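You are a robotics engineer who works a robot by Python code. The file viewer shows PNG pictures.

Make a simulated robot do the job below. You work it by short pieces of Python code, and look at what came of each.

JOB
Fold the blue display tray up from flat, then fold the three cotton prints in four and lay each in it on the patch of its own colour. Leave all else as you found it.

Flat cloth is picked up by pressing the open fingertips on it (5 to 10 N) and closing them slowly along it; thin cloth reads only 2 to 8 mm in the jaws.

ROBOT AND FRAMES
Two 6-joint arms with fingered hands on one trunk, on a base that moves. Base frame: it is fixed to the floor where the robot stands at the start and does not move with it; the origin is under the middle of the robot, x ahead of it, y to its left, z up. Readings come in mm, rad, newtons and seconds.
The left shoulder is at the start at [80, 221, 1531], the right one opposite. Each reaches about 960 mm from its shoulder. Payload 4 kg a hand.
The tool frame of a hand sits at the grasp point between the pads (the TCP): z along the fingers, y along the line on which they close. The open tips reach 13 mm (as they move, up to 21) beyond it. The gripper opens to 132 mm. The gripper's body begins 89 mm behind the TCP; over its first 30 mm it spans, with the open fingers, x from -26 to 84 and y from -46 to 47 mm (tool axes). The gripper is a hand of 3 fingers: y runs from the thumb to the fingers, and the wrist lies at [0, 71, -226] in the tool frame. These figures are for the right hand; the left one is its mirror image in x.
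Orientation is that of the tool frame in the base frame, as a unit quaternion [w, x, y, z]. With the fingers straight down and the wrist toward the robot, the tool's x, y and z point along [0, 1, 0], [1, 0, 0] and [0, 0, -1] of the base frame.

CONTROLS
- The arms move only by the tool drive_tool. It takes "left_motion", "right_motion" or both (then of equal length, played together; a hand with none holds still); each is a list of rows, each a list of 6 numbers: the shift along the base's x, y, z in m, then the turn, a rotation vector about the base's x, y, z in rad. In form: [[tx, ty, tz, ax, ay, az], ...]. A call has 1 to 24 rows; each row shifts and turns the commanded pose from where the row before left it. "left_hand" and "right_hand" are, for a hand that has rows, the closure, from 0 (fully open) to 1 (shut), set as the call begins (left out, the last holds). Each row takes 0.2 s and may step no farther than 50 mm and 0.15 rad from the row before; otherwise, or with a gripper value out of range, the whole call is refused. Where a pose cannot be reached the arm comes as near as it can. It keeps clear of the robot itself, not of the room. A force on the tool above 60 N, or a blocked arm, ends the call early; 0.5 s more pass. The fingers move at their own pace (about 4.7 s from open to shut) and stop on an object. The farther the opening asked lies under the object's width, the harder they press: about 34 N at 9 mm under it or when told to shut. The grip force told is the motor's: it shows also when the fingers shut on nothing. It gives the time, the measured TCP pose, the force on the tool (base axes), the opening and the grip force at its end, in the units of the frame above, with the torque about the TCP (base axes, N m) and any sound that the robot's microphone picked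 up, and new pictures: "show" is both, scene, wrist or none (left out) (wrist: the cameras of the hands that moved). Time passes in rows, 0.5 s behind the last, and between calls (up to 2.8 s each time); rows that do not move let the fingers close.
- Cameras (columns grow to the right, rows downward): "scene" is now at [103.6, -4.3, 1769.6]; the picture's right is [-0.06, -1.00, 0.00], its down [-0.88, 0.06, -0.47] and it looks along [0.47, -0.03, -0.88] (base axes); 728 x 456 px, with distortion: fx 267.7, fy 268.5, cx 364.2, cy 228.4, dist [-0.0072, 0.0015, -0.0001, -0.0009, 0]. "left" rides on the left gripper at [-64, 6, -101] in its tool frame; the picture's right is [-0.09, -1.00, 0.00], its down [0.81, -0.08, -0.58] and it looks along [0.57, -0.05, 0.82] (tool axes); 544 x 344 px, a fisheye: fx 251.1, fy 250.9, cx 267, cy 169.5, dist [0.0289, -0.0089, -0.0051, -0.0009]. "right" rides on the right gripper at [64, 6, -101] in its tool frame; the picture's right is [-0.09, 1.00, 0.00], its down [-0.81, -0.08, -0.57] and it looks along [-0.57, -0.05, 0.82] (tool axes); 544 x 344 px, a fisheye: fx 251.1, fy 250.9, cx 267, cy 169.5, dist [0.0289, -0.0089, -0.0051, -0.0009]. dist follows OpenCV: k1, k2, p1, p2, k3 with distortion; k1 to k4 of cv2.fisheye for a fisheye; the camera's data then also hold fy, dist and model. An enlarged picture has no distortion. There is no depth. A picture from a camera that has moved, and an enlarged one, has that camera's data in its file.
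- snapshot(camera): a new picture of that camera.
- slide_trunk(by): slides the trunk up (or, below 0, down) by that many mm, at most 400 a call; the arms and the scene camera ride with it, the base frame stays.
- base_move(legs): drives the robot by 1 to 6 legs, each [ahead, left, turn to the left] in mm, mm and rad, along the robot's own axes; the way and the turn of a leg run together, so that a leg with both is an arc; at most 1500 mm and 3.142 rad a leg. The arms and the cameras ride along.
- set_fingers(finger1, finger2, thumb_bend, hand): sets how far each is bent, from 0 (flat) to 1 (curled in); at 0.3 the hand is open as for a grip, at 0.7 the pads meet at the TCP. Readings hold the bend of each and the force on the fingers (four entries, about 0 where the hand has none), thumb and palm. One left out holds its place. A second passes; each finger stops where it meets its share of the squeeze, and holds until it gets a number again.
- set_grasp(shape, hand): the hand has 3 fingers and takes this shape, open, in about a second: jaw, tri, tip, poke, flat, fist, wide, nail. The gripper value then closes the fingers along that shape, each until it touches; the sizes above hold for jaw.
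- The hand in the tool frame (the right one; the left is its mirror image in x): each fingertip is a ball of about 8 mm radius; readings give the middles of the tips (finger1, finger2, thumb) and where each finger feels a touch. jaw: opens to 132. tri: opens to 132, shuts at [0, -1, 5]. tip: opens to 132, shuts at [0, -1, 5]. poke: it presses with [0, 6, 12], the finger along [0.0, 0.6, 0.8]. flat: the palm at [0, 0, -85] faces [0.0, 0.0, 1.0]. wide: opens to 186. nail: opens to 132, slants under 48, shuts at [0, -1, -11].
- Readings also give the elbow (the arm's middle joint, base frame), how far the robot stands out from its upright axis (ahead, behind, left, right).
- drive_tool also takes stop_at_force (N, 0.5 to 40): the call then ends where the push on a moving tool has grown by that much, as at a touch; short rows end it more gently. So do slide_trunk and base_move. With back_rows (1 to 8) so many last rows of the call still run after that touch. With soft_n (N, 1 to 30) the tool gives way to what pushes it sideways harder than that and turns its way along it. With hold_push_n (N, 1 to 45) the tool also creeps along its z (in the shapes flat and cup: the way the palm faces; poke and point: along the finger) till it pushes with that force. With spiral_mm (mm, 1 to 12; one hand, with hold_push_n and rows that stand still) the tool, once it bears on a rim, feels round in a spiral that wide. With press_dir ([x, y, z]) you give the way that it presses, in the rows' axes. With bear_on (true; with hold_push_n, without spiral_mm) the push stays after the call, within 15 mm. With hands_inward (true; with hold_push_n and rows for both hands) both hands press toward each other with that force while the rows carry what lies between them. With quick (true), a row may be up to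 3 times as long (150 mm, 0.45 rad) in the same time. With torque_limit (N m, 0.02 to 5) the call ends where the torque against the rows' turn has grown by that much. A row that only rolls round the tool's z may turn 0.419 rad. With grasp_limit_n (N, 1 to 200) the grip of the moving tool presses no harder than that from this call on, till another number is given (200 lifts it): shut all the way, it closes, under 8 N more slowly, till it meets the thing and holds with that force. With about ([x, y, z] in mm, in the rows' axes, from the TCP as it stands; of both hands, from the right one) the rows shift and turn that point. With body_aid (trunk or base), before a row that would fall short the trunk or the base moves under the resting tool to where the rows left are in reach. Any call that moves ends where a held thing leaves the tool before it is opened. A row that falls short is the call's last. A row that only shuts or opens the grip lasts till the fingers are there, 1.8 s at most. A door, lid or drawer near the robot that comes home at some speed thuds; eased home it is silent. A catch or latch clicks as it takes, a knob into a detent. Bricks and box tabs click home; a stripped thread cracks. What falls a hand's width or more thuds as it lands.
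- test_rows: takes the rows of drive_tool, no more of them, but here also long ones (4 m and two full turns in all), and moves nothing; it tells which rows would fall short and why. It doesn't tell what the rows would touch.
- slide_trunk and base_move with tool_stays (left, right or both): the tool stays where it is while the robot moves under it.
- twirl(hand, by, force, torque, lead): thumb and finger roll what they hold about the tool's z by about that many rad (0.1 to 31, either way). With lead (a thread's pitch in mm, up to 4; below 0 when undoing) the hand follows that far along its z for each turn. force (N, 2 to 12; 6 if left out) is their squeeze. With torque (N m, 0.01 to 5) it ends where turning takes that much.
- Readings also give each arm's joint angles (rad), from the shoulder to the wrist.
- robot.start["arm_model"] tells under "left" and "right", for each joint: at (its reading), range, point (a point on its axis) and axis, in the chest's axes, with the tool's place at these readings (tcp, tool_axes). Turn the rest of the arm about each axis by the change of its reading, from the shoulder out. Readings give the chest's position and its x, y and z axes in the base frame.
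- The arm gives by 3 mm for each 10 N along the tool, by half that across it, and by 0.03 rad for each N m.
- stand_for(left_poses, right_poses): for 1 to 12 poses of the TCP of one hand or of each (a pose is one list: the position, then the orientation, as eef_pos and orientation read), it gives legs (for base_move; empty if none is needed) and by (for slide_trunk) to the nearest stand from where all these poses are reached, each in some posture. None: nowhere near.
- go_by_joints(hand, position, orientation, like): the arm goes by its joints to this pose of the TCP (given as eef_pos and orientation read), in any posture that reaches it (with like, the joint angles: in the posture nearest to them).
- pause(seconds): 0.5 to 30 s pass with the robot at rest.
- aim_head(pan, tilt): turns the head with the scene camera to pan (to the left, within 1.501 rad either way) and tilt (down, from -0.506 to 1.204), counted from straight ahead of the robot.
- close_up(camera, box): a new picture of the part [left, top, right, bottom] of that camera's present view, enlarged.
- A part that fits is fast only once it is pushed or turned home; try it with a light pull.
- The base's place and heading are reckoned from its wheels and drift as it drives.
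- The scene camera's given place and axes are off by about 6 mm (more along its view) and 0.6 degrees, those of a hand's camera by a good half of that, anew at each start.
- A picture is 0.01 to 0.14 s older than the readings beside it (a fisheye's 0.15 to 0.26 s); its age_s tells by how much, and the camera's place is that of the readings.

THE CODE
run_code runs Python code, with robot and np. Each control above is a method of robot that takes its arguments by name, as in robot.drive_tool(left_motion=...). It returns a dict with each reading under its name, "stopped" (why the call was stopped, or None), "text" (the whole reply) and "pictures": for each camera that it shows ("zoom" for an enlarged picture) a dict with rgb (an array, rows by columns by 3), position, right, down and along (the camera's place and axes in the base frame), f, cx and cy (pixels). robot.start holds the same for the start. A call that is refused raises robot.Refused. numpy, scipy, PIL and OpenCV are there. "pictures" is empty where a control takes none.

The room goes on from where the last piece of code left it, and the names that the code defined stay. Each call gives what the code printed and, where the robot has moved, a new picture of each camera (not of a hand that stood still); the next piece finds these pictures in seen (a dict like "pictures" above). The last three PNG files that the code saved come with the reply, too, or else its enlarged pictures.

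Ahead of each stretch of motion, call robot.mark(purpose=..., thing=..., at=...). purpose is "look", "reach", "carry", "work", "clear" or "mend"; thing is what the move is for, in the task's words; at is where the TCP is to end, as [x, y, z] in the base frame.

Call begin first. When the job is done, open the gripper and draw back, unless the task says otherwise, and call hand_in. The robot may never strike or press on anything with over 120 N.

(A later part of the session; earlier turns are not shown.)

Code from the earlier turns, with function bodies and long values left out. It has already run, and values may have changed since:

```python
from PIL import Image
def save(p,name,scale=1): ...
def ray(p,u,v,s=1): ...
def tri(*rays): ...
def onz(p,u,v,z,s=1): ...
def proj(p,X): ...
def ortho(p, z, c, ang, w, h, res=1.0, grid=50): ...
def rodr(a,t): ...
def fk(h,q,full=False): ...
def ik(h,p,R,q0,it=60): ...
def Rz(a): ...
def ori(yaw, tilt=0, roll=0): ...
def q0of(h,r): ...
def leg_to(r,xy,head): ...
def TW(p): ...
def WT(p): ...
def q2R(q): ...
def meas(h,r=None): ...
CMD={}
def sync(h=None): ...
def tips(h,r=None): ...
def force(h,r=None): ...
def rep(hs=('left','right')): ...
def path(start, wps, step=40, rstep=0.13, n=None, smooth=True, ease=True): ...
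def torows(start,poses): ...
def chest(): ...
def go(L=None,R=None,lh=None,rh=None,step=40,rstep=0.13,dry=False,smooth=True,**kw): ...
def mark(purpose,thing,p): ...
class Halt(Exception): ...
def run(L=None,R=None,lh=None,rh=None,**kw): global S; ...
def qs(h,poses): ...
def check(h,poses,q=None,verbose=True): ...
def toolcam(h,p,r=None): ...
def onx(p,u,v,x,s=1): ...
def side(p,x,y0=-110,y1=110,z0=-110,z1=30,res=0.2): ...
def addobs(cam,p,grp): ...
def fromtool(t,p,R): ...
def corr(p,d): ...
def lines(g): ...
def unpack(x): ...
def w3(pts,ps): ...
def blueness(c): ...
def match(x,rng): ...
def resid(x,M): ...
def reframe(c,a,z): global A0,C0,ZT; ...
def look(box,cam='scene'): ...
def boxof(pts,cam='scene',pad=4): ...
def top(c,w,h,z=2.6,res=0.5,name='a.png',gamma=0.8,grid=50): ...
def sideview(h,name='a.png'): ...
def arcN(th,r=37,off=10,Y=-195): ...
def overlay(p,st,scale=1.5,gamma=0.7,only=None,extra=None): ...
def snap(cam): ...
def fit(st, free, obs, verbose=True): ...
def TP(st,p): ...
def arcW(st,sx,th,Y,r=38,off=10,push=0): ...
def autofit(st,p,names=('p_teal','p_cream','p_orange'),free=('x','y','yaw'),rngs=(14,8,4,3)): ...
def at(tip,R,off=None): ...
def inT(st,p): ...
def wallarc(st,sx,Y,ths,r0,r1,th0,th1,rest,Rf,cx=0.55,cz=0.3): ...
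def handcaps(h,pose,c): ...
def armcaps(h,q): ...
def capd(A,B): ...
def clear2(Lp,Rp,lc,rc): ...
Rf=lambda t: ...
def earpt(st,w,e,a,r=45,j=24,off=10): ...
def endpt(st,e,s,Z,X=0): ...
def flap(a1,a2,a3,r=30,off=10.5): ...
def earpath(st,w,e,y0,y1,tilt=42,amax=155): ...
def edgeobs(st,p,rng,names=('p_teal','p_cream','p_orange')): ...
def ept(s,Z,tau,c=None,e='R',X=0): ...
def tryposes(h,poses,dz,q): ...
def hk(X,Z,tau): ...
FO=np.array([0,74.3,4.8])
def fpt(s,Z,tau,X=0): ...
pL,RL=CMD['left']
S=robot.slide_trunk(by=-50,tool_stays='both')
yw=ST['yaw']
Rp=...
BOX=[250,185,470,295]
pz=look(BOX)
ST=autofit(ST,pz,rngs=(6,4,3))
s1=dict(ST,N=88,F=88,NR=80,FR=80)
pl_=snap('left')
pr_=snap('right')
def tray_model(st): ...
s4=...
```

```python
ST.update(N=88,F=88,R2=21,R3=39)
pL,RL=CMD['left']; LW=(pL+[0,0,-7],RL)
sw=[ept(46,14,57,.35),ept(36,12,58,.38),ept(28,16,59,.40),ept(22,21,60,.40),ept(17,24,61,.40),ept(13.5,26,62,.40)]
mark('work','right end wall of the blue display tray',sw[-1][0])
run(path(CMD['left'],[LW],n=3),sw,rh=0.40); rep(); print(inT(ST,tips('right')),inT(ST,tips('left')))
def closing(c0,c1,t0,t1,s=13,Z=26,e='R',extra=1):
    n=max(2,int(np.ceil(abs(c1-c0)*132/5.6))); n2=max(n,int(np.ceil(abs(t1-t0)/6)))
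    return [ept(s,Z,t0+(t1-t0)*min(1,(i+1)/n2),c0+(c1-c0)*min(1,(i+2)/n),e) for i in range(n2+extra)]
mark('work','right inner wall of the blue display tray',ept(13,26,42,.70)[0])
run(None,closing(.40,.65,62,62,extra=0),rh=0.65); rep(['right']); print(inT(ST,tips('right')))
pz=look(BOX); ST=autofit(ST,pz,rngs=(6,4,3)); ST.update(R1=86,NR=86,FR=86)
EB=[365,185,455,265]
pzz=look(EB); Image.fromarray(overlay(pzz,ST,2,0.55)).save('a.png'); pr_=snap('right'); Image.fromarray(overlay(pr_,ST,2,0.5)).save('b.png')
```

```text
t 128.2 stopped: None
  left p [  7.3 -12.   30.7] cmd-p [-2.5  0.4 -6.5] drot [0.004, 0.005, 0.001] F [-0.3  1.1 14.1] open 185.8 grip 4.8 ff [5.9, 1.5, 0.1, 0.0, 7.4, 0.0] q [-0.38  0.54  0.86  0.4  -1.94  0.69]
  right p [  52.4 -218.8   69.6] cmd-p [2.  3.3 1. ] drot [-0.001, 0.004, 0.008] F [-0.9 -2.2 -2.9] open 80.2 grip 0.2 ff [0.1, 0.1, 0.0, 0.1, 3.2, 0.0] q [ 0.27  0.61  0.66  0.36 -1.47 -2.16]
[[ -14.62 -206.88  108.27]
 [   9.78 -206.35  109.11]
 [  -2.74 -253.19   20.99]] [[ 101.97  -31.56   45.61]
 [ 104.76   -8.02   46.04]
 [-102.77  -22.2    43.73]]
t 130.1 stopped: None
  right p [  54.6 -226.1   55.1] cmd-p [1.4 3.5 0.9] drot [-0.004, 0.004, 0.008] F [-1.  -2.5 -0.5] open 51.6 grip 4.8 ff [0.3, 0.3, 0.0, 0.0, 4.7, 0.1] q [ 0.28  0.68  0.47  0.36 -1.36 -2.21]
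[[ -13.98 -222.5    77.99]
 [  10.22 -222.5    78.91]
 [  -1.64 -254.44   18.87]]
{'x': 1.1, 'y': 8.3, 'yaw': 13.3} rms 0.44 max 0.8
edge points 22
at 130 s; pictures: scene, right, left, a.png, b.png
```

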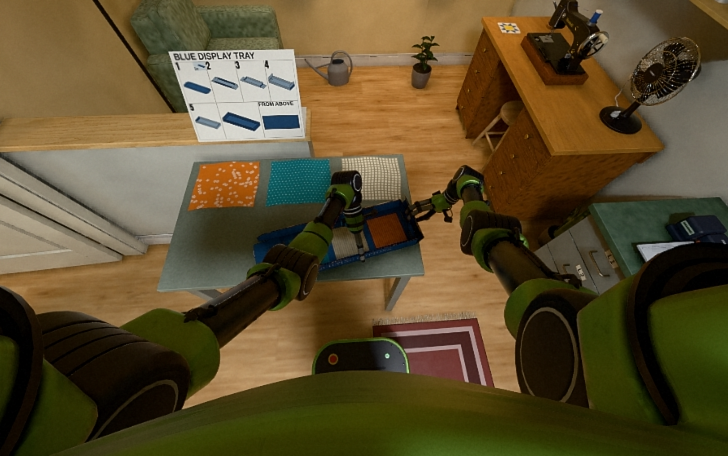

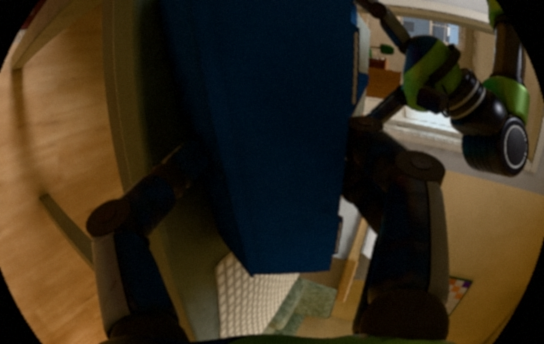

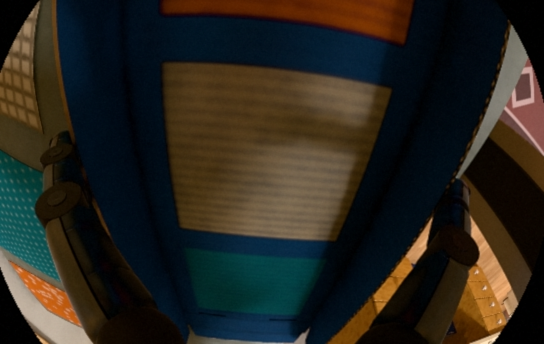

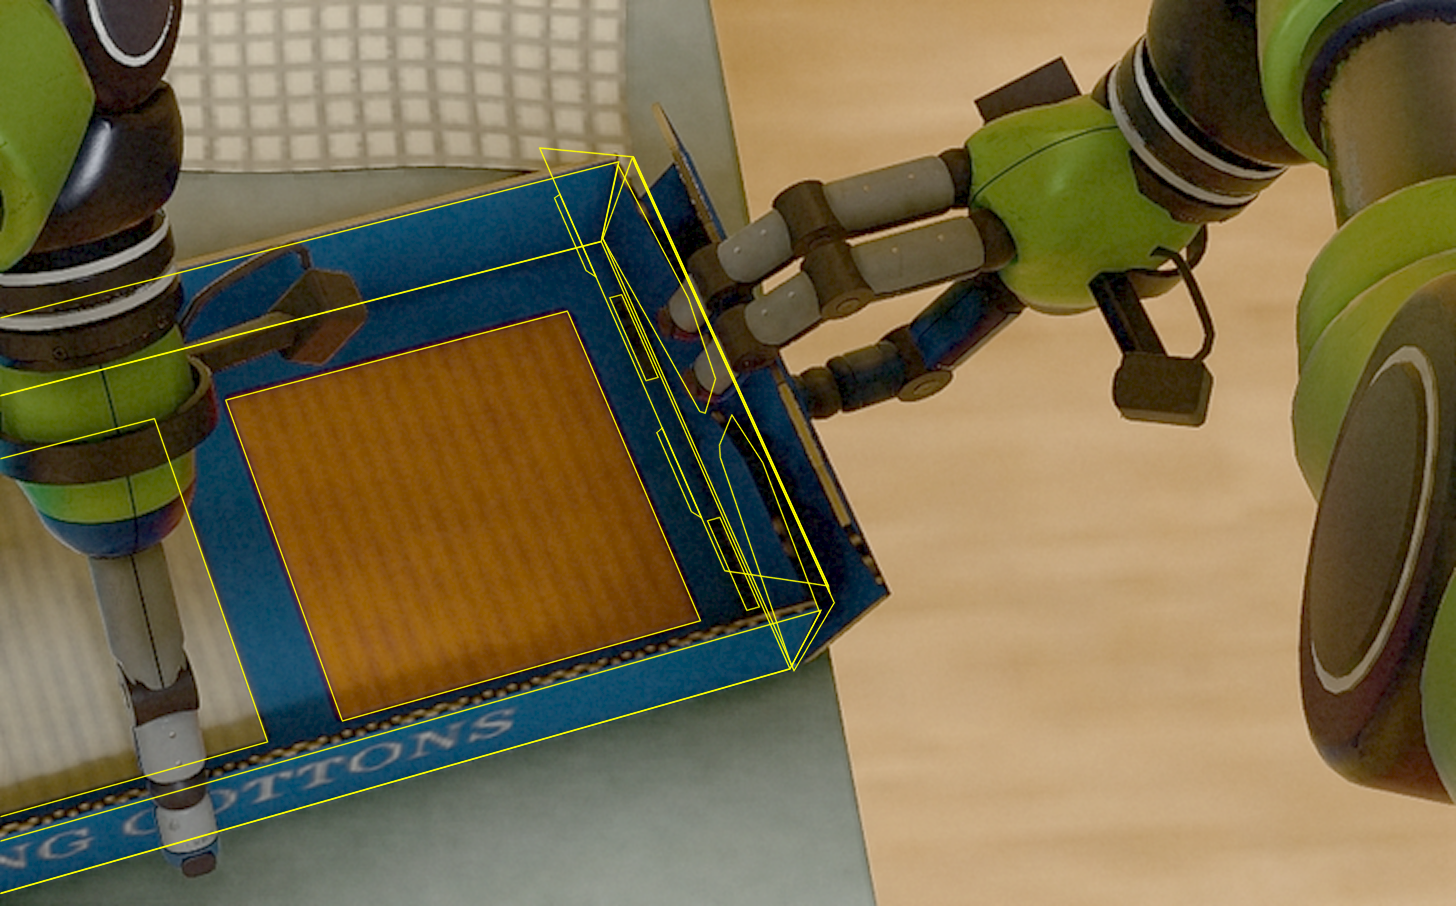

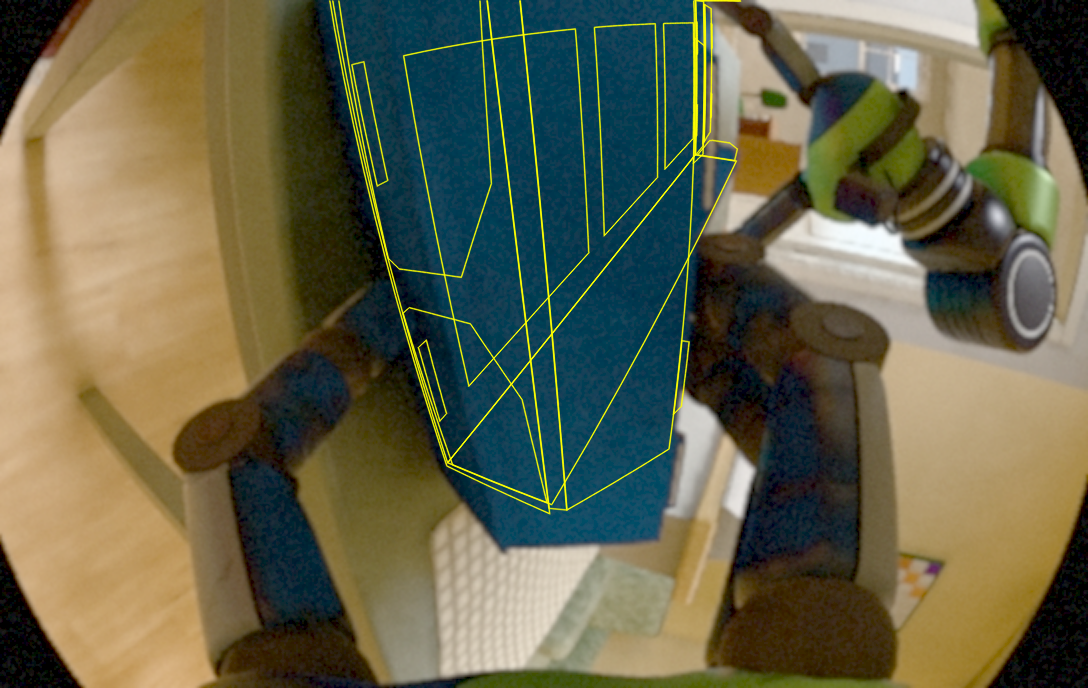

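```python
s5=fit(dict(ST,R1=60),['R1','R2','R3'],[(pr_,2,'R1',1,(505,550)),(pr_,2,'R3',1,(660,540)),(pzz,2,'R3',1,(657,105)),(pzz,2,'R1',2,(888,594))])
for a,b in (((657,105),(660,540)),((674,165),(505,550))):
    X,e=tri(ray(pzz,*a,2),ray(pr_,*b,2)); print(inT(ST,WT(X)),e)
print(inT(ST,tips('right')),S['right_fingertips'],S.get('right_touch'))
p,R=meas('right'); print([inT(ST,p+R@np.array(t)) for t in S['right_touch'] if t is not None])
s6=fit(dict(ST,N=85,F=85),['N','F'],[(pzz,2,'N',(1,2),(400,713)),(pzz,2,'N',(1,2),(700,635)),(pzz,2,'F',(1,2),(300,236)),(pzz,2,'F',(1,2),(550,174))])
```

```text
{'R1': 60.6, 'R2': 23.0, 'R3': 34.3} rms 0.33 max 0.7
[[  80.59 -239.66   91.65]] [0.5, 0.5]
[[  88.32 -258.31   41.16]] [2.3, 2.3]
[[ -13.64 -222.51   77.99]
 [  10.56 -222.59   78.91]
 [  -1.41 -254.49   18.87]] [[11.9, 28.6, 5.0], [-12.3, 29.4, 4.8], [-0.4, -38.6, 4.5]] [[10.9, 34.9, -12.8], [-12.5, 35.0, -13.2], [0.3, -34.6, 8.2]]
[array([[ -12.86, -235.31,   91.88]]), array([[  10.53, -235.89,   92.28]]), array([[  -2.06, -249.34,   20.68]])]
{'N': 92.6, 'F': 85.6} rms 0.54 max 0.9
at 130 s; pictures: none, as the robot has not moved
```

```python
CMD['right']=(CMD['right'][0]-[2.2,2.2,0.2],CMD['right'][1])
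pL,RL=CMD['left']; LW=(pL+Rz(np.radians(yw))@[-2.3,0,0],RL)
sw=[ept(20,22,62,.52),ept(22,27,62,.44),ept(24,31,62,.38),ept(24,34,62,.36),ept(19,36.5,62,.36),ept(14,38,62,.36),ept(9.5,38,62,.36)]
mark('mend','right end wall of the blue display tray',sw[-1][0])
run(path(CMD['left'],[LW],n=3),sw,rh=0.36); rep(); print(inT(ST,tips('right')),inT(ST,tips('left')))
pzz=look(EB); Image.fromarray(overlay(pzz,dict(ST,R1=88,R2=22,R3=35),2,0.55)).save('a.png'); pr_=snap('right'); Image.fromarray(overlay(pr_,dict(ST,R1=88,R2=22,R3=35),2,0.5)).save('b.png')
```

```text
t 132.3 stopped: None
  left p [  5.  -12.5  28.4] cmd-p [-2.4  0.4 -4.2] drot [-0.0, 0.004, 0.003] F [2.1 0.9 9. ] open 186.0 grip 5.4 ff [3.4, 2.0, 0.0, 0.0, 3.7, 0.1] q [-0.38  0.53  0.86  0.4  -1.94  0.69]
  right p [  52.9 -212.1   84.9] cmd-p [-0.1  1.6  0. ] drot [0.004, 0.005, 0.003] F [-1.  -2.6 -3.8] open 90.7 grip 0.0 ff [0.1, 0.1, 0.0, 0.0, 3.1, 0.0] q [ 0.26  0.56  0.78  0.35 -1.54 -2.13]
[[ -12.18 -197.    126.07]
 [  12.32 -198.27  126.24]
 [  -0.58 -250.8    30.25]] [[ 101.89  -32.77   42.56]
 [ 101.7    -8.77   43.05]
 [-104.13  -21.53   42.14]]
at 133 s; pictures: scene, right, a.png, b.png
```

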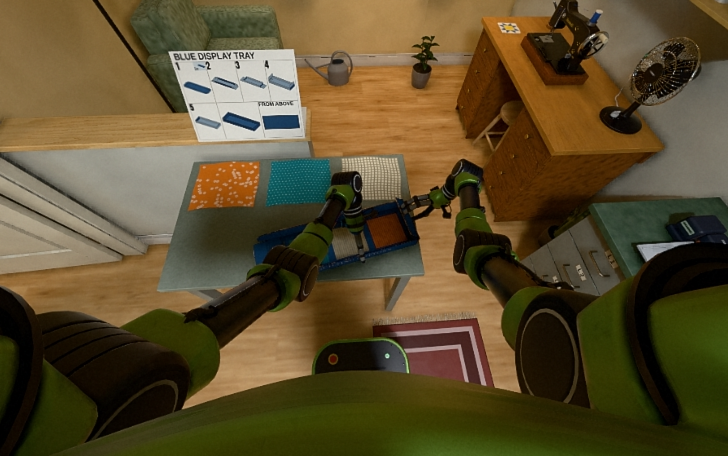

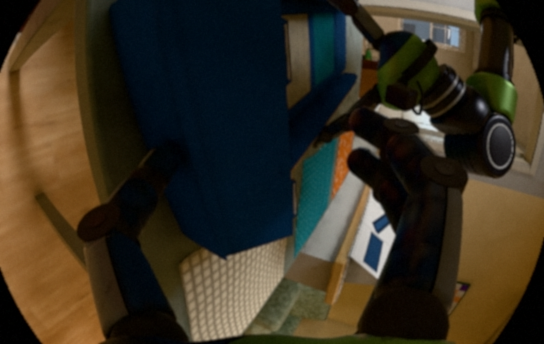

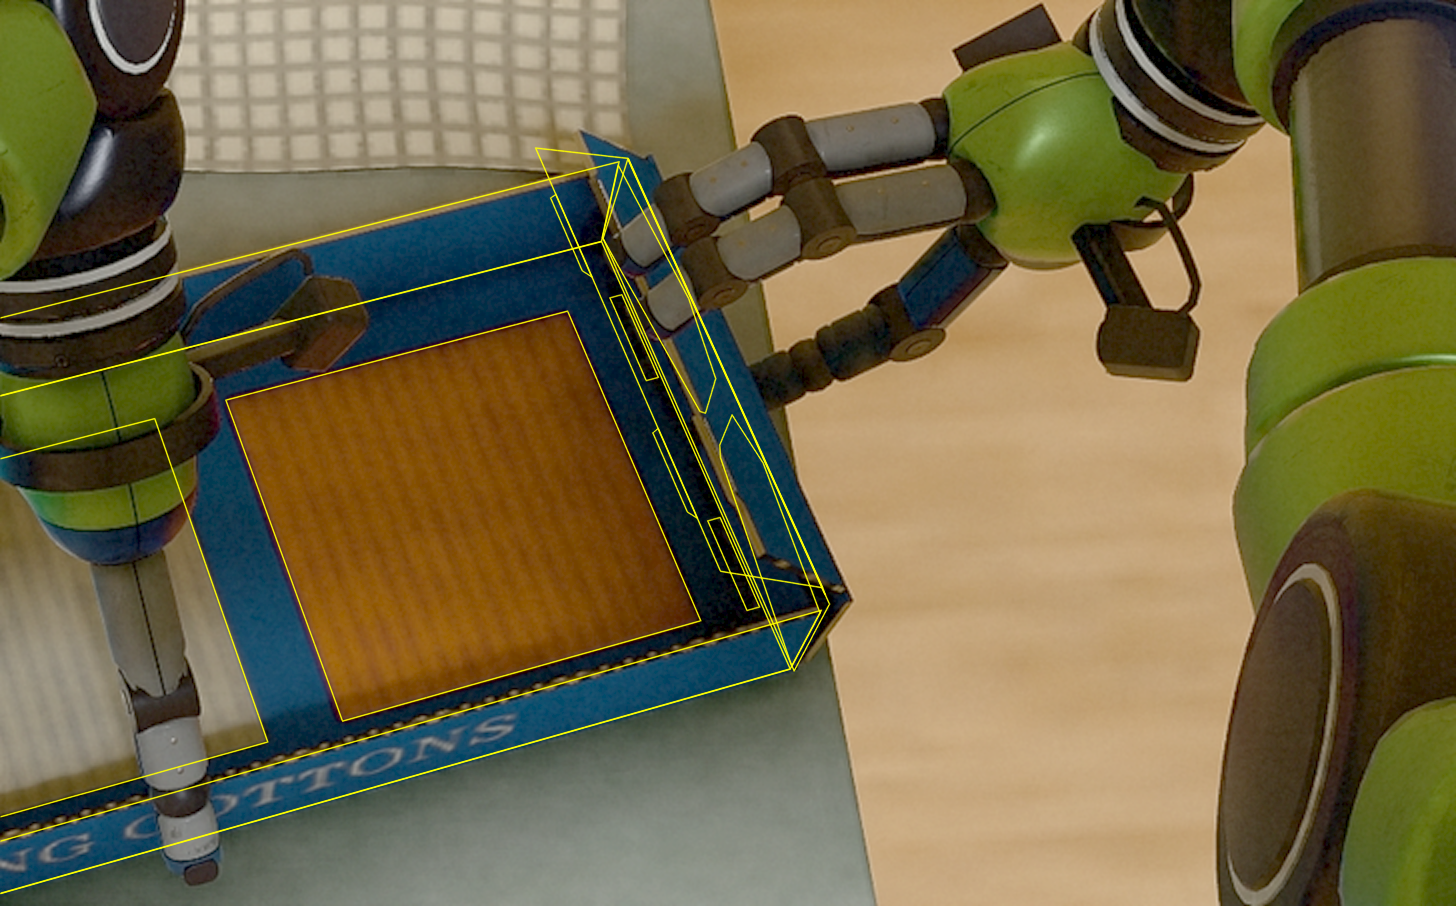

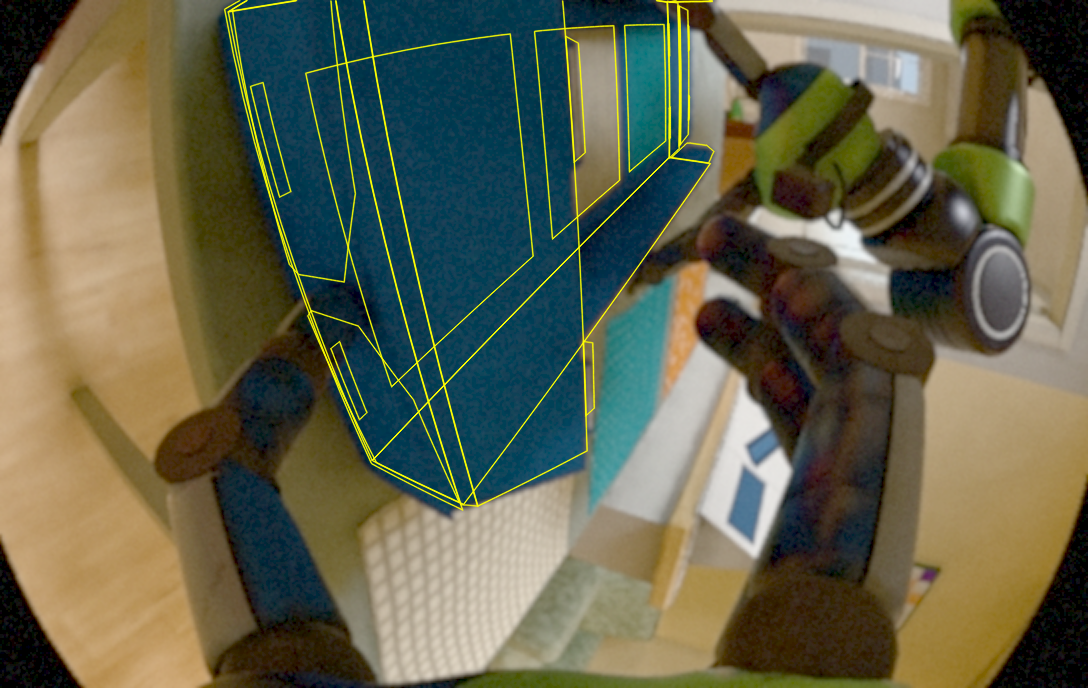

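```python
s5=fit(dict(ST,R1=80),['R1','R2','R3'],[(pr_,2,'R1',1,(453,517)),(pr_,2,'R3',1,(586,468)),(pzz,2,'R3',1,(581,131)),(pzz,2,'R3',2,(764,555)),(pzz,2,'R1',2,(851,600))])
m=tray_model(s5); print(inT(ST,m['R3'][:2])-[0,-235.5,0])
def fg(s,Z,tau,c,e='R',X=0): return at(endpt(ST,e,s,Z,X),ori((90 if e=='R' else -90)+ST['yaw'],tau),np.array([0,74.3-66*c,4.8]))
seq=[(-29,128,66,.38),(-21,125,69,.42),(-16,119,70,.47),(-13,112,70,.52),(-10,104,70,.57),(-8,97,70,.62),(-6,90,69,.67),(-6,84,68,.71),(-10,80,64,.72),(-17,77,57,.72),(-23,71,49,.72),(-27.5,63,40,.72)]
Rp=[fg(*a) for a in seq]
print(check('right',Rp),clear2([CMD['left']],Rp,0,0.7))
mark('work','right inner wall of the blue display tray',Rp[-1][0])
run(None,Rp,rh=0.72); rep(); print(inT(ST,tips('right'))+[0,235.5,0])
pzz=look(EB); s5=dict(ST,R1=88,R2=45,R3=47); Image.fromarray(overlay(pzz,s5,2,0.55)).save('a.png'); pr_=snap('right'); Image.fromarray(overlay(pr_,s5,2,0.5)).save('b.png')
```

```text
{'R1': 80.8, 'R2': -4.3, 'R3': 61.2} rms 1.2 max 4.1
[[ 84.5  -10.35  55.99]
 [ 81.    24.04  87.29]]
right n 12 err [909.59   1.85] margin [1.37 0.   0.   1.56 0.03 0.  ] min|q5| 1.23 end [ 0.5   2.16  0.03  1.18 -1.91 -3.  ]
False (103.6, 'cam/f2')
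right n 12 err [909.59   1.85] margin [1.37 0.   0.   1.56 0.03 0.  ] min|q5| 1.23 end [ 0.5   2.16  0.03  1.18 -1.91 -3.  ]
Traceback (most recent call last):
  File "code71", line 9, in <module>
    run(None,Rp,rh=0.72); rep(); print(inT(ST,tips('right'))+[0,235.5,0])
    ~~~^^^^^^^^^^^^^^^^^
  File "code13", line 18, in run
    if x and not check(h,x,verbose=False): raise Halt('model says out of reach: '+h)
                                           ^^^^^^^^^^^^^^^^^^^^^^^^^^^^^^^^^^^^^^^^^
Halt: model says out of reach: right
at 133 s; pictures: none, as the robot has not moved
```

```python
def fg(s,Z,tau,c,dy=0,e='R',X=0): return at(endpt(ST,e,s,Z,X),ori((90 if e=='R' else -90)+ST['yaw']+dy,tau),np.array([0,74.3-66*c,4.8]))
seq=[(-30,128,65,.38,-4),(-22,125,68,.42,-8),(-17,119,68,.47,-11),(-14,112,68,.52,-13),(-11,104,68,.57,-14),(-9,97,68,.62,-14),(-7,90,67,.67,-14),(-7,84,66,.71,-14),(-11,80,62,.72,-11),(-17,77,56,.72,-7),(-23,71,48,.72,-3),(-27.5,63,40,.72,0)]
Rp=[fg(*a) for a in seq]
ok=check('right',Rp); print(ok,qs('right',Rp)[:,2],clear2([CMD['left']],Rp,0,0.7))
if ok:
    run(None,Rp,rh=0.72); rep(); print(inT(ST,tips('right'))+[0,235.5,0])
    pzz=look(EB); s5=dict(ST,R1=88,R2=45,R3=47); Image.fromarray(overlay(pzz,s5,2,0.55)).save('a.png'); pr_=snap('right'); Image.fromarray(overlay(pr_,s5,2,0.5)).save('b.png')
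```

```text
right n 12 err [0.04 0.  ] margin [1.52 1.58 0.66 2.38 0.49 0.9 ] min|q5| 1.43 end [ 0.14  0.45  1.01  0.02 -1.47 -1.97]
True [0.71 0.68 0.73 0.75 0.73 0.7  0.7  0.7  0.74 0.82 0.92 1.01] (102.6, 'cam/f2')
Traceback (most recent call last):
  File "code72", line 7, in <module>
    run(None,Rp,rh=0.72); rep(); print(inT(ST,tips('right'))+[0,235.5,0])
    ~~~^^^^^^^^^^^^^^^^^
  File "code13", line 28, in run
    S=robot.drive_tool(**a,**kw)
Refused: row 11 steps farther than a row can; nothing moved
at 133 s; pictures: scene
```

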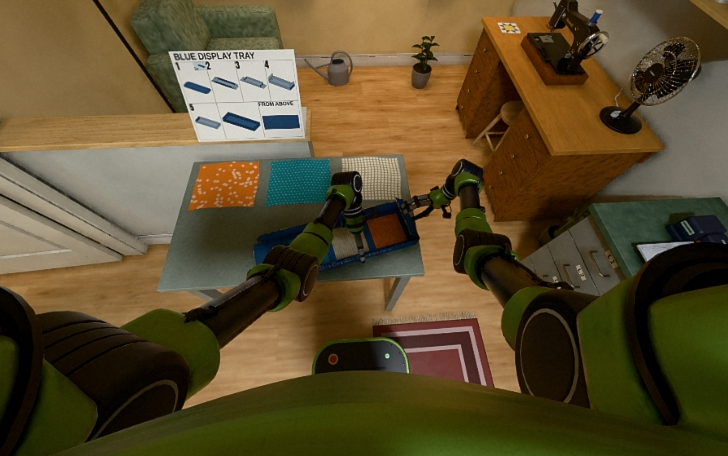

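```python
seq=seq[:9]+[(-15.5,78,57,.72,-8),(-20,74,51.5,.72,-5),(-24,69,46,.72,-2.5),(-27.5,63,40,.72,0)]
Rp=[fg(*a) for a in seq]
run(None,Rp,rh=0.72); rep(); print(inT(ST,tips('right'))+[0,235.5,0])
pzz=look(EB); s5=dict(ST,R1=88,R2=45,R3=47); Image.fromarray(overlay(pzz,s5,2,0.55)).save('a.png'); pr_=snap('right'); Image.fromarray(overlay(pr_,s5,2,0.5)).save('b.png')
```

```text
t 136.1 stopped: None
  left p [  4.6 -12.5  28.4] cmd-p [-2.   0.3 -4.2] drot [-0.0, 0.004, 0.003] F [1.7 0.8 8.8] open 186.0 grip 5.1 ff [3.7, 1.5, 0.1, 0.0, 3.6, 0.0] q [-0.39  0.53  0.86  0.4  -1.94  0.69]
  right p [  55.2 -218.1   50.9] cmd-p [-0.8  1.  -1.4] drot [-0.004, 0.008, 0.003] F [-0.9 -1.   1.8] open 31.7 grip 2.1 ff [1.2, 1.6, 0.1, 0.0, 1.9, 0.1] q [ 0.15  0.43  1.04  0.02 -1.47 -1.97]
[[-10.95  18.29  57.99]
 [ 13.16  19.27  57.89]
 [  0.9  -18.03  29.76]]
at 136 s; pictures: scene, right, a.png, b.png
```

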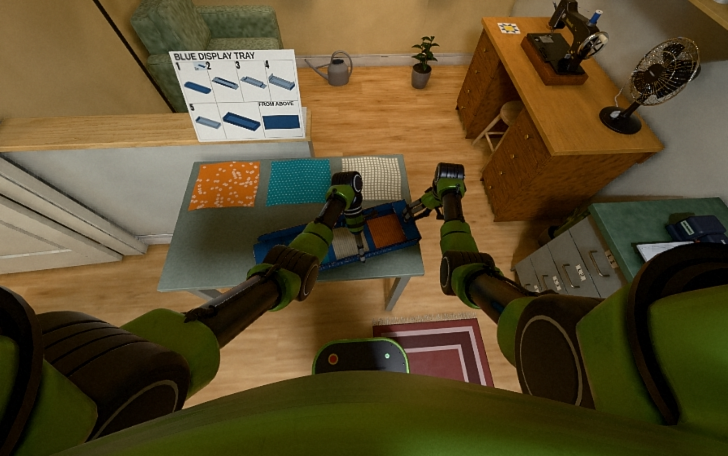

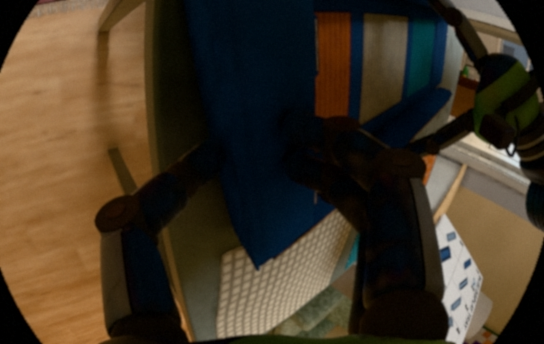

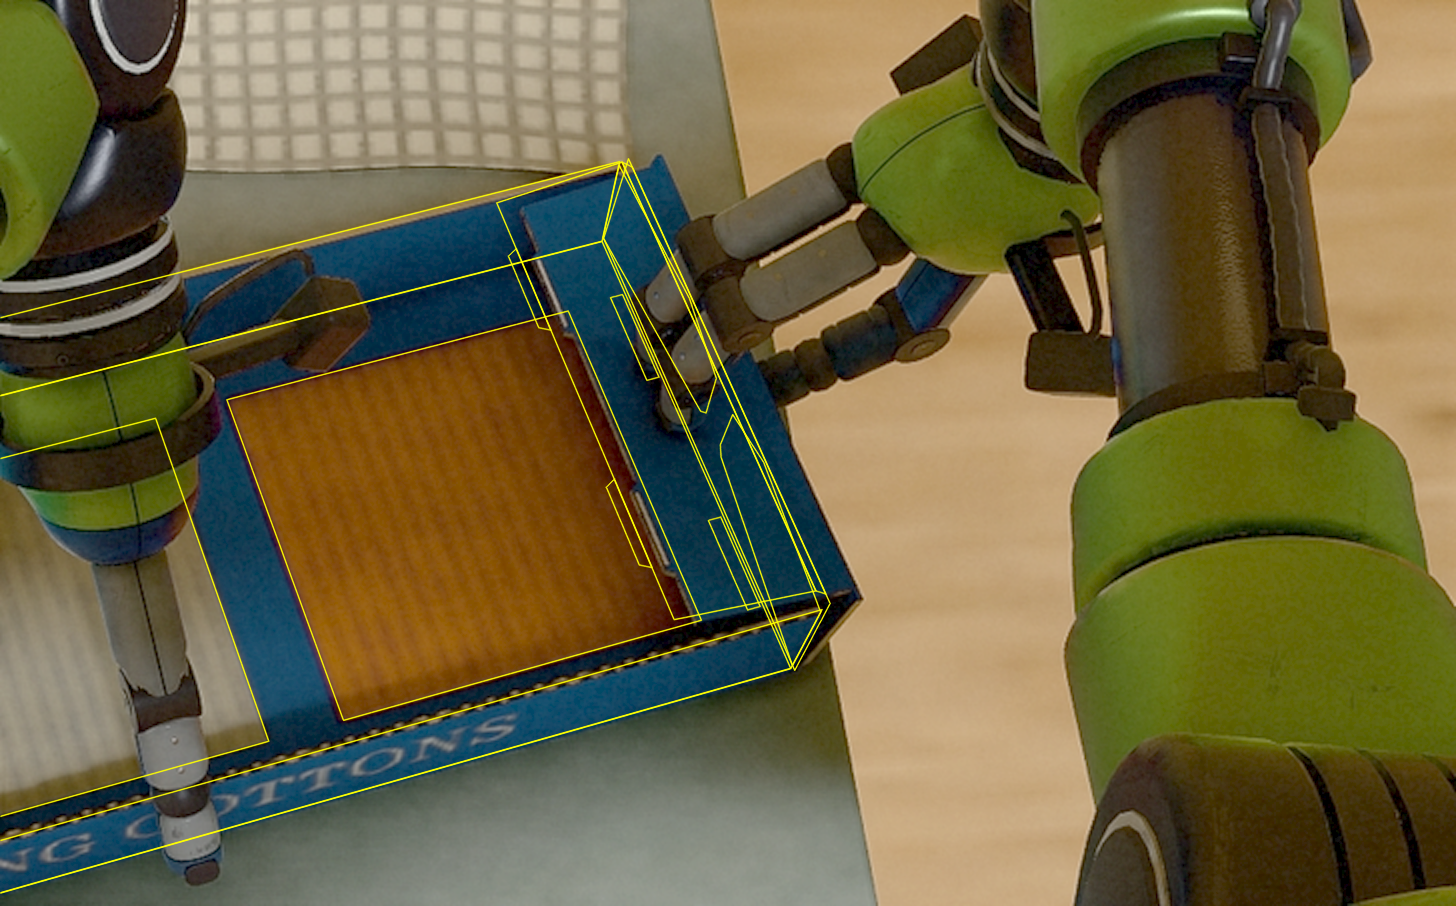

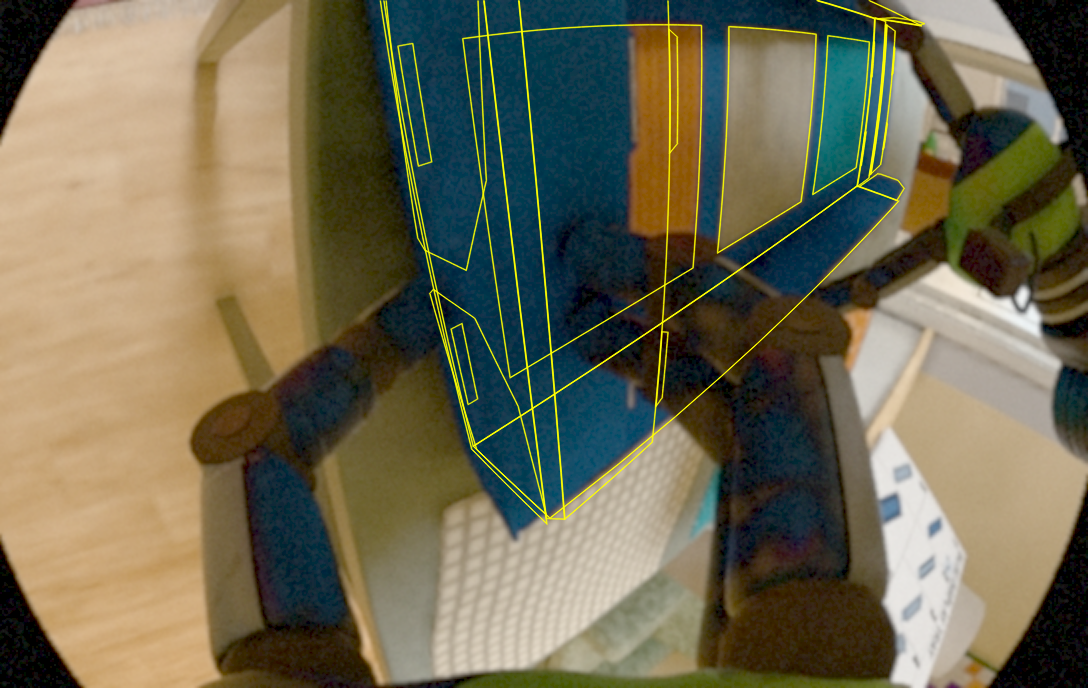

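```python
def mid(h='right'):
    t=np.array(S[h+'_fingertips']); return (t[:2].mean(0)+t[2])/2*[0,1,1]
def pm_(s,Z,tau,off,e='R',X=0): return at(endpt(ST,e,s,Z,X),ori((90 if e=='R' else -90)+ST['yaw'],tau),off)
off=mid(); print(off)
Rp=[pm_(-4,43,36,off),pm_(-7,41,31,off),pm_(-8.5,38.5,26,off),pm_(-8.5,36.5,22,off)]
mark('work','right inner wall of the blue display tray',Rp[-1][0])
run(None,Rp,rh=0.78); rep(); print(inT(ST,tips('right'))+[0,235.5,0],mid())
pzz=look(EB); s5=dict(ST,R1=88,R2=68,R3=62); Image.fromarray(overlay(pzz,s5,2,0.55)).save('a.png'); pr_=snap('right'); Image.fromarray(overlay(pr_,s5,2,0.5)).save('b.png')
```

```text
[-0.   -6.35  3.88]
t 137.6 stopped: None
  left p [  4.8 -12.2  28.1] cmd-p [-2.2  0.1 -3.9] drot [-0.0, 0.004, 0.003] F [ 2.  -0.2  7.2] open 184.3 grip 4.8 ff [2.3, 1.6, 0.1, 0.1, 2.3, 0.1] q [-0.39  0.54  0.85  0.4  -1.94  0.69]
  right p [  54.  -209.    44.7] cmd-p [-1.7  0.7 -2.2] drot [-0.007, 0.003, -0.003] F [-2.  -0.3  7. ] open 31.2 grip 4.8 ff [0.8, 5.3, 0.0, 0.0, 1.6, 0.0] q [ 0.    0.35  1.21 -0.28 -1.48 -1.81]
[[-10.92  28.49  46.96]
 [ 13.39  27.09  45.92]
 [  0.87 -12.83  31.63]] [ 0.   -6.2   3.58]
at 138 s; pictures: scene, right, a.png, b.png
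```

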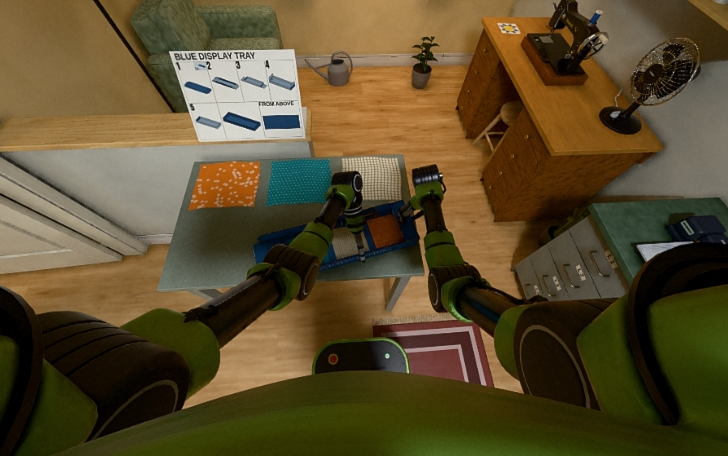

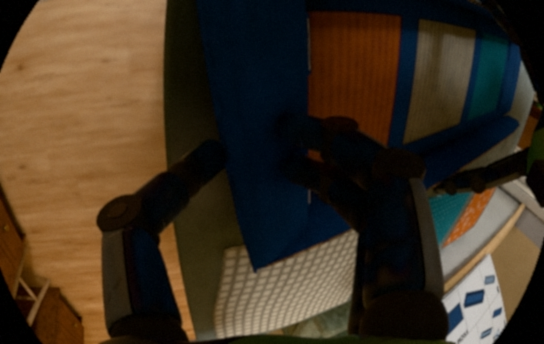

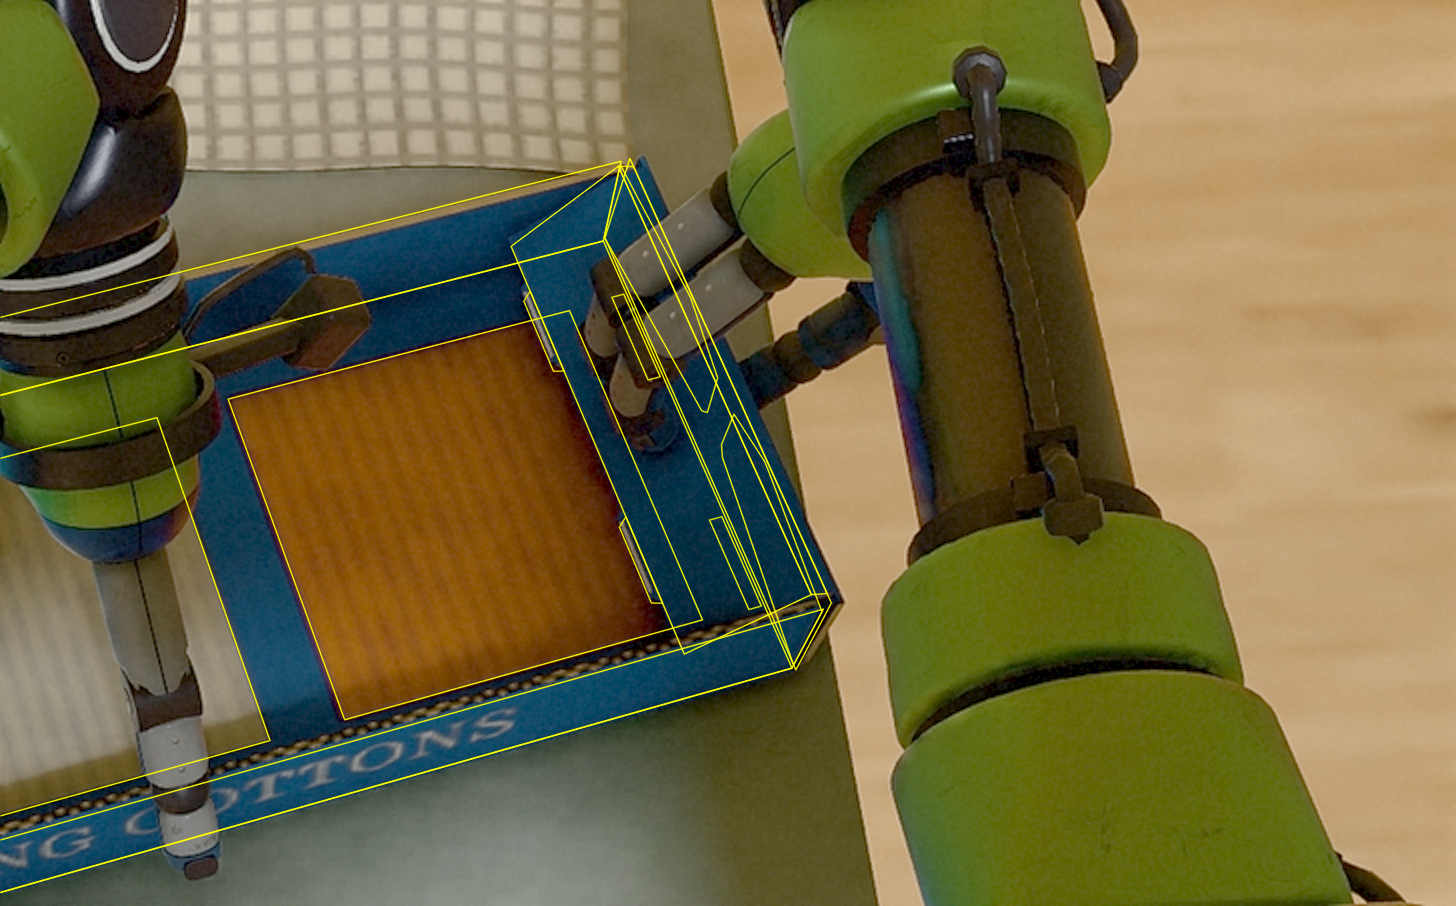

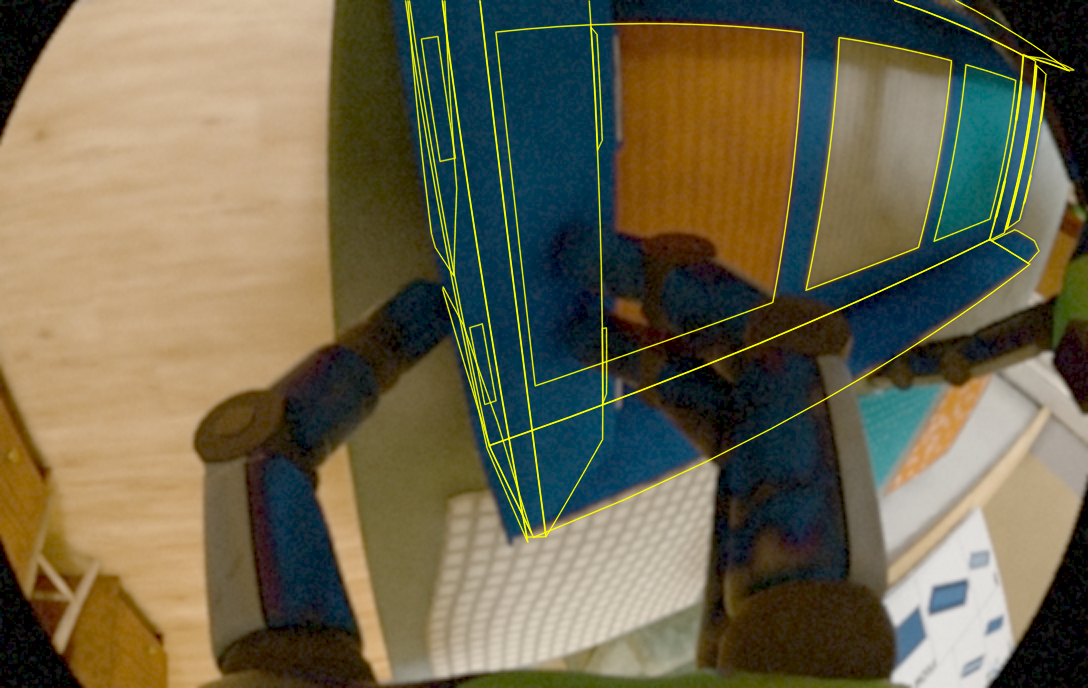

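```python
off=mid()
Rp=[pm_(-8,34.5,19,off),pm_(-7,32.5,16,off),pm_(-6,31,13.5,off),pm_(-5,30,12,off)]
print(clear2([CMD['left']],Rp,0,0.88))
mark('work','right inner wall of the blue display tray',Rp[-1][0])
run(None,Rp,rh=0.89); rep(); print(inT(ST,tips('right'))+[0,235.5,0],mid())
pzz=look(EB); s5=dict(ST,R1=88,R2=85,R3=72); Image.fromarray(overlay(pzz,s5,2,0.55)).save('a.png'); pr_=snap('right'); Image.fromarray(overlay(pr_,s5,2,0.5)).save('b.png')
```

```text
(68.4, 'wrist/wrist')
STOPPED stopped in row 4 (right hand): the held thing left the tool; the commanded pose is now the measured one
t 139.3 stopped: stopped in row 4 (right hand): the held thing left the tool; the commanded pose is now the measured one
  left p [  4.9 -13.2  29.1] cmd-p [-2.3  1.1 -4.9] drot [0.003, 0.007, 0.001] F [0.3 0.1 2.3] open 183.6 grip 5.3 ff [0.8, 1.4, 0.1, 0.0, 1.7, 0.0] q [-0.39  0.53  0.86  0.41 -1.94  0.69]
  right p [  55.2 -209.4   43.7] cmd-p [0. 0. 0.] drot [0.0, 0.0, 0.0] F [-2.   2.5  4. ] open 31.0 grip 4.7 ff [2.1, 3.6, 0.0, 0.0, 0.0, 0.1] q [-0.07  0.32  1.25 -0.45 -1.48 -1.73]
Traceback (most recent call last):
  File "code75", line 6, in <module>
    run(None,Rp,rh=0.89); rep(); print(inT(ST,tips('right'))+[0,235.5,0],mid())
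    ~~~^^^^^^^^^^^^^^^^^
  File "code13", line 39, in run
    if 'stop_at_force' not in kw: rep(); raise Halt('stopped')
                                         ^^^^^^^^^^^^^^^^^^^^^
Halt: stopped
at 139 s; pictures: scene, right
```

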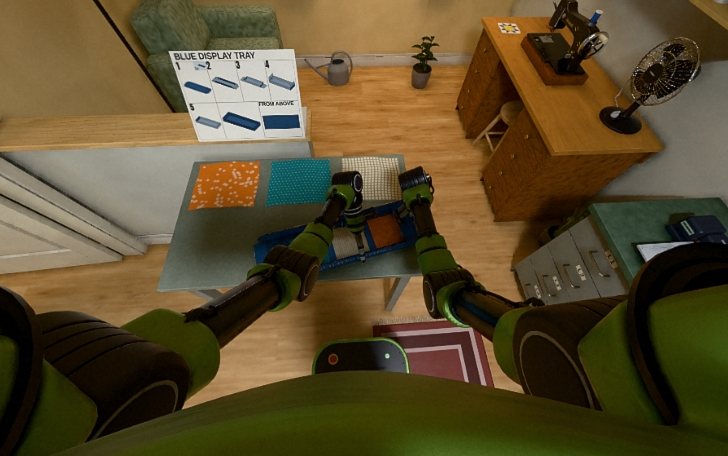

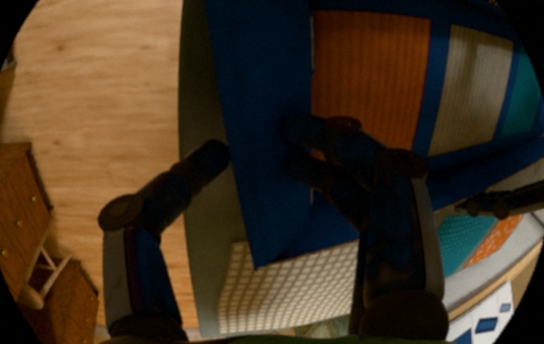

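```python
import inspect
rep()
print(tips('right').round(1)); print([np.round(inT(ST,t),1) for t in tips('right')])
print(S['text'])
p=look(EB); Image.fromarray(overlay(p,None,1.3,0.6)).save('a.png')
p2=snap('right'); Image.fromarray(overlay(p2,None,2,0.6)).save('b.png')
p3=snap('left'); Image.fromarray(overlay(p3,None,2,0.6)).save('c.png')
```

```text
t 139.3 stopped: stopped in row 4 (right hand): the held thing left the tool; the commanded pose is now the measured one
  left p [  4.9 -13.2  29.1] cmd-p [-2.3  1.1 -4.9] drot [0.003, 0.007, 0.001] F [0.3 0.1 2.3] open 183.6 grip 5.3 ff [0.8, 1.4, 0.1, 0.0, 1.7, 0.0] q [-0.39  0.53  0.86  0.41 -1.94  0.69]
  right p [  55.2 -209.4   43.7] cmd-p [0. 0. 0.] drot [0.0, 0.0, 0.0] F [-2.   2.5  4. ] open 31.0 grip 4.7 ff [2.1, 3.6, 0.0, 0.0, 0.0, 0.1] q [-0.07  0.32  1.25 -0.45 -1.48 -1.73]
[[  39.3 -195.4   44. ]
 [  62.8 -189.1   42.5]
 [  61.6 -233.9   34.3]]
[array([[  -9.7, -207.1,   44. ]]), array([[  14.6, -206.3,   42.5]]), array([[   3.2, -249.7,   34.3]])]
clock: 139.3
left_eef_pos: [710.4, -16.2, 849.1]
left_orientation: [0.006, 0.465, 0.885, 0.007]
left_wrist_force: [0.2, 0.2, 2.3]
left_ft_torque: [0.02, -0.03, 0.02]
left_opening: 183.6
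left_finger_force: 5.3
left_shape: wide
left_bend: [0.03, 0.03, 0.24]
left_finger forces: [0.8, 1.4, 0.1, 0.0, 1.7, 0.0]
left_fingertips: [[-12.4, 100.8, -11.6], [12.4, 101.0, -12.5], [-0.3, -101.0, -13.1]]
left_touch: [[-10.8, 89.2, -18.1], [12.9, 89.3, -17.9], [0.8, -85.2, -21.1]]
left_joint angles: [-0.387, 0.532, 0.0, 0.864, 0.405, -1.939, 0.695]
left_elbow: [439.0, 16.0, 1172.0]
right_eef_pos: [826.8, -181.9, 863.7]
right_orientation: [-0.029, -0.294, 0.949, 0.107]
right_wrist_force: [-2.7, 1.6, 4.0]
right_ft_torque: [0.05, 0.07, -0.01]
right_opening: 31.0
right_finger_force: 4.7
right_shape: jaw
right_bend: [0.65, 0.65, 0.58]
right_finger forces: [2.1, 3.6, 0.0, 0.0, 0.0, 0.1]
right_fingertips: [[12.1, 17.0, 3.4], [-12.2, 17.2, 5.2], [-0.4, -26.8, 3.6]]
right_touch: [[15.6, 15.4, 13.1], [-7.3, 14.7, 13.4], -]
right_joint angles: [-0.075, 0.323, 0.0, 1.251, -0.449, -1.478, -1.73]
right_elbow: [506.0, -327.0, 1132.0]
right joints allow a turn about the tool's z of: [1.222, -1.222]
trunk travel left (down, up): [-728.0, 112.0]
robot x, y, heading: [215.8, -211.6, 0.345]
stands out: [660.0, 290.0, 350.0, 290.0]
chest position: [208.9, -179.7, 1478.0]
chest axes: [[0.942, 0.3356, -0.0025], [-0.3356, 0.9418, -0.0199], [-0.0043, 0.0196, 0.9998]]
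head pan, tilt: [-0.065, 1.08]
stopped in row 4 (right hand): the held thing left the tool; the commanded pose is now the measured one
at 140 s; pictures: a.png, b.png, c.png
```

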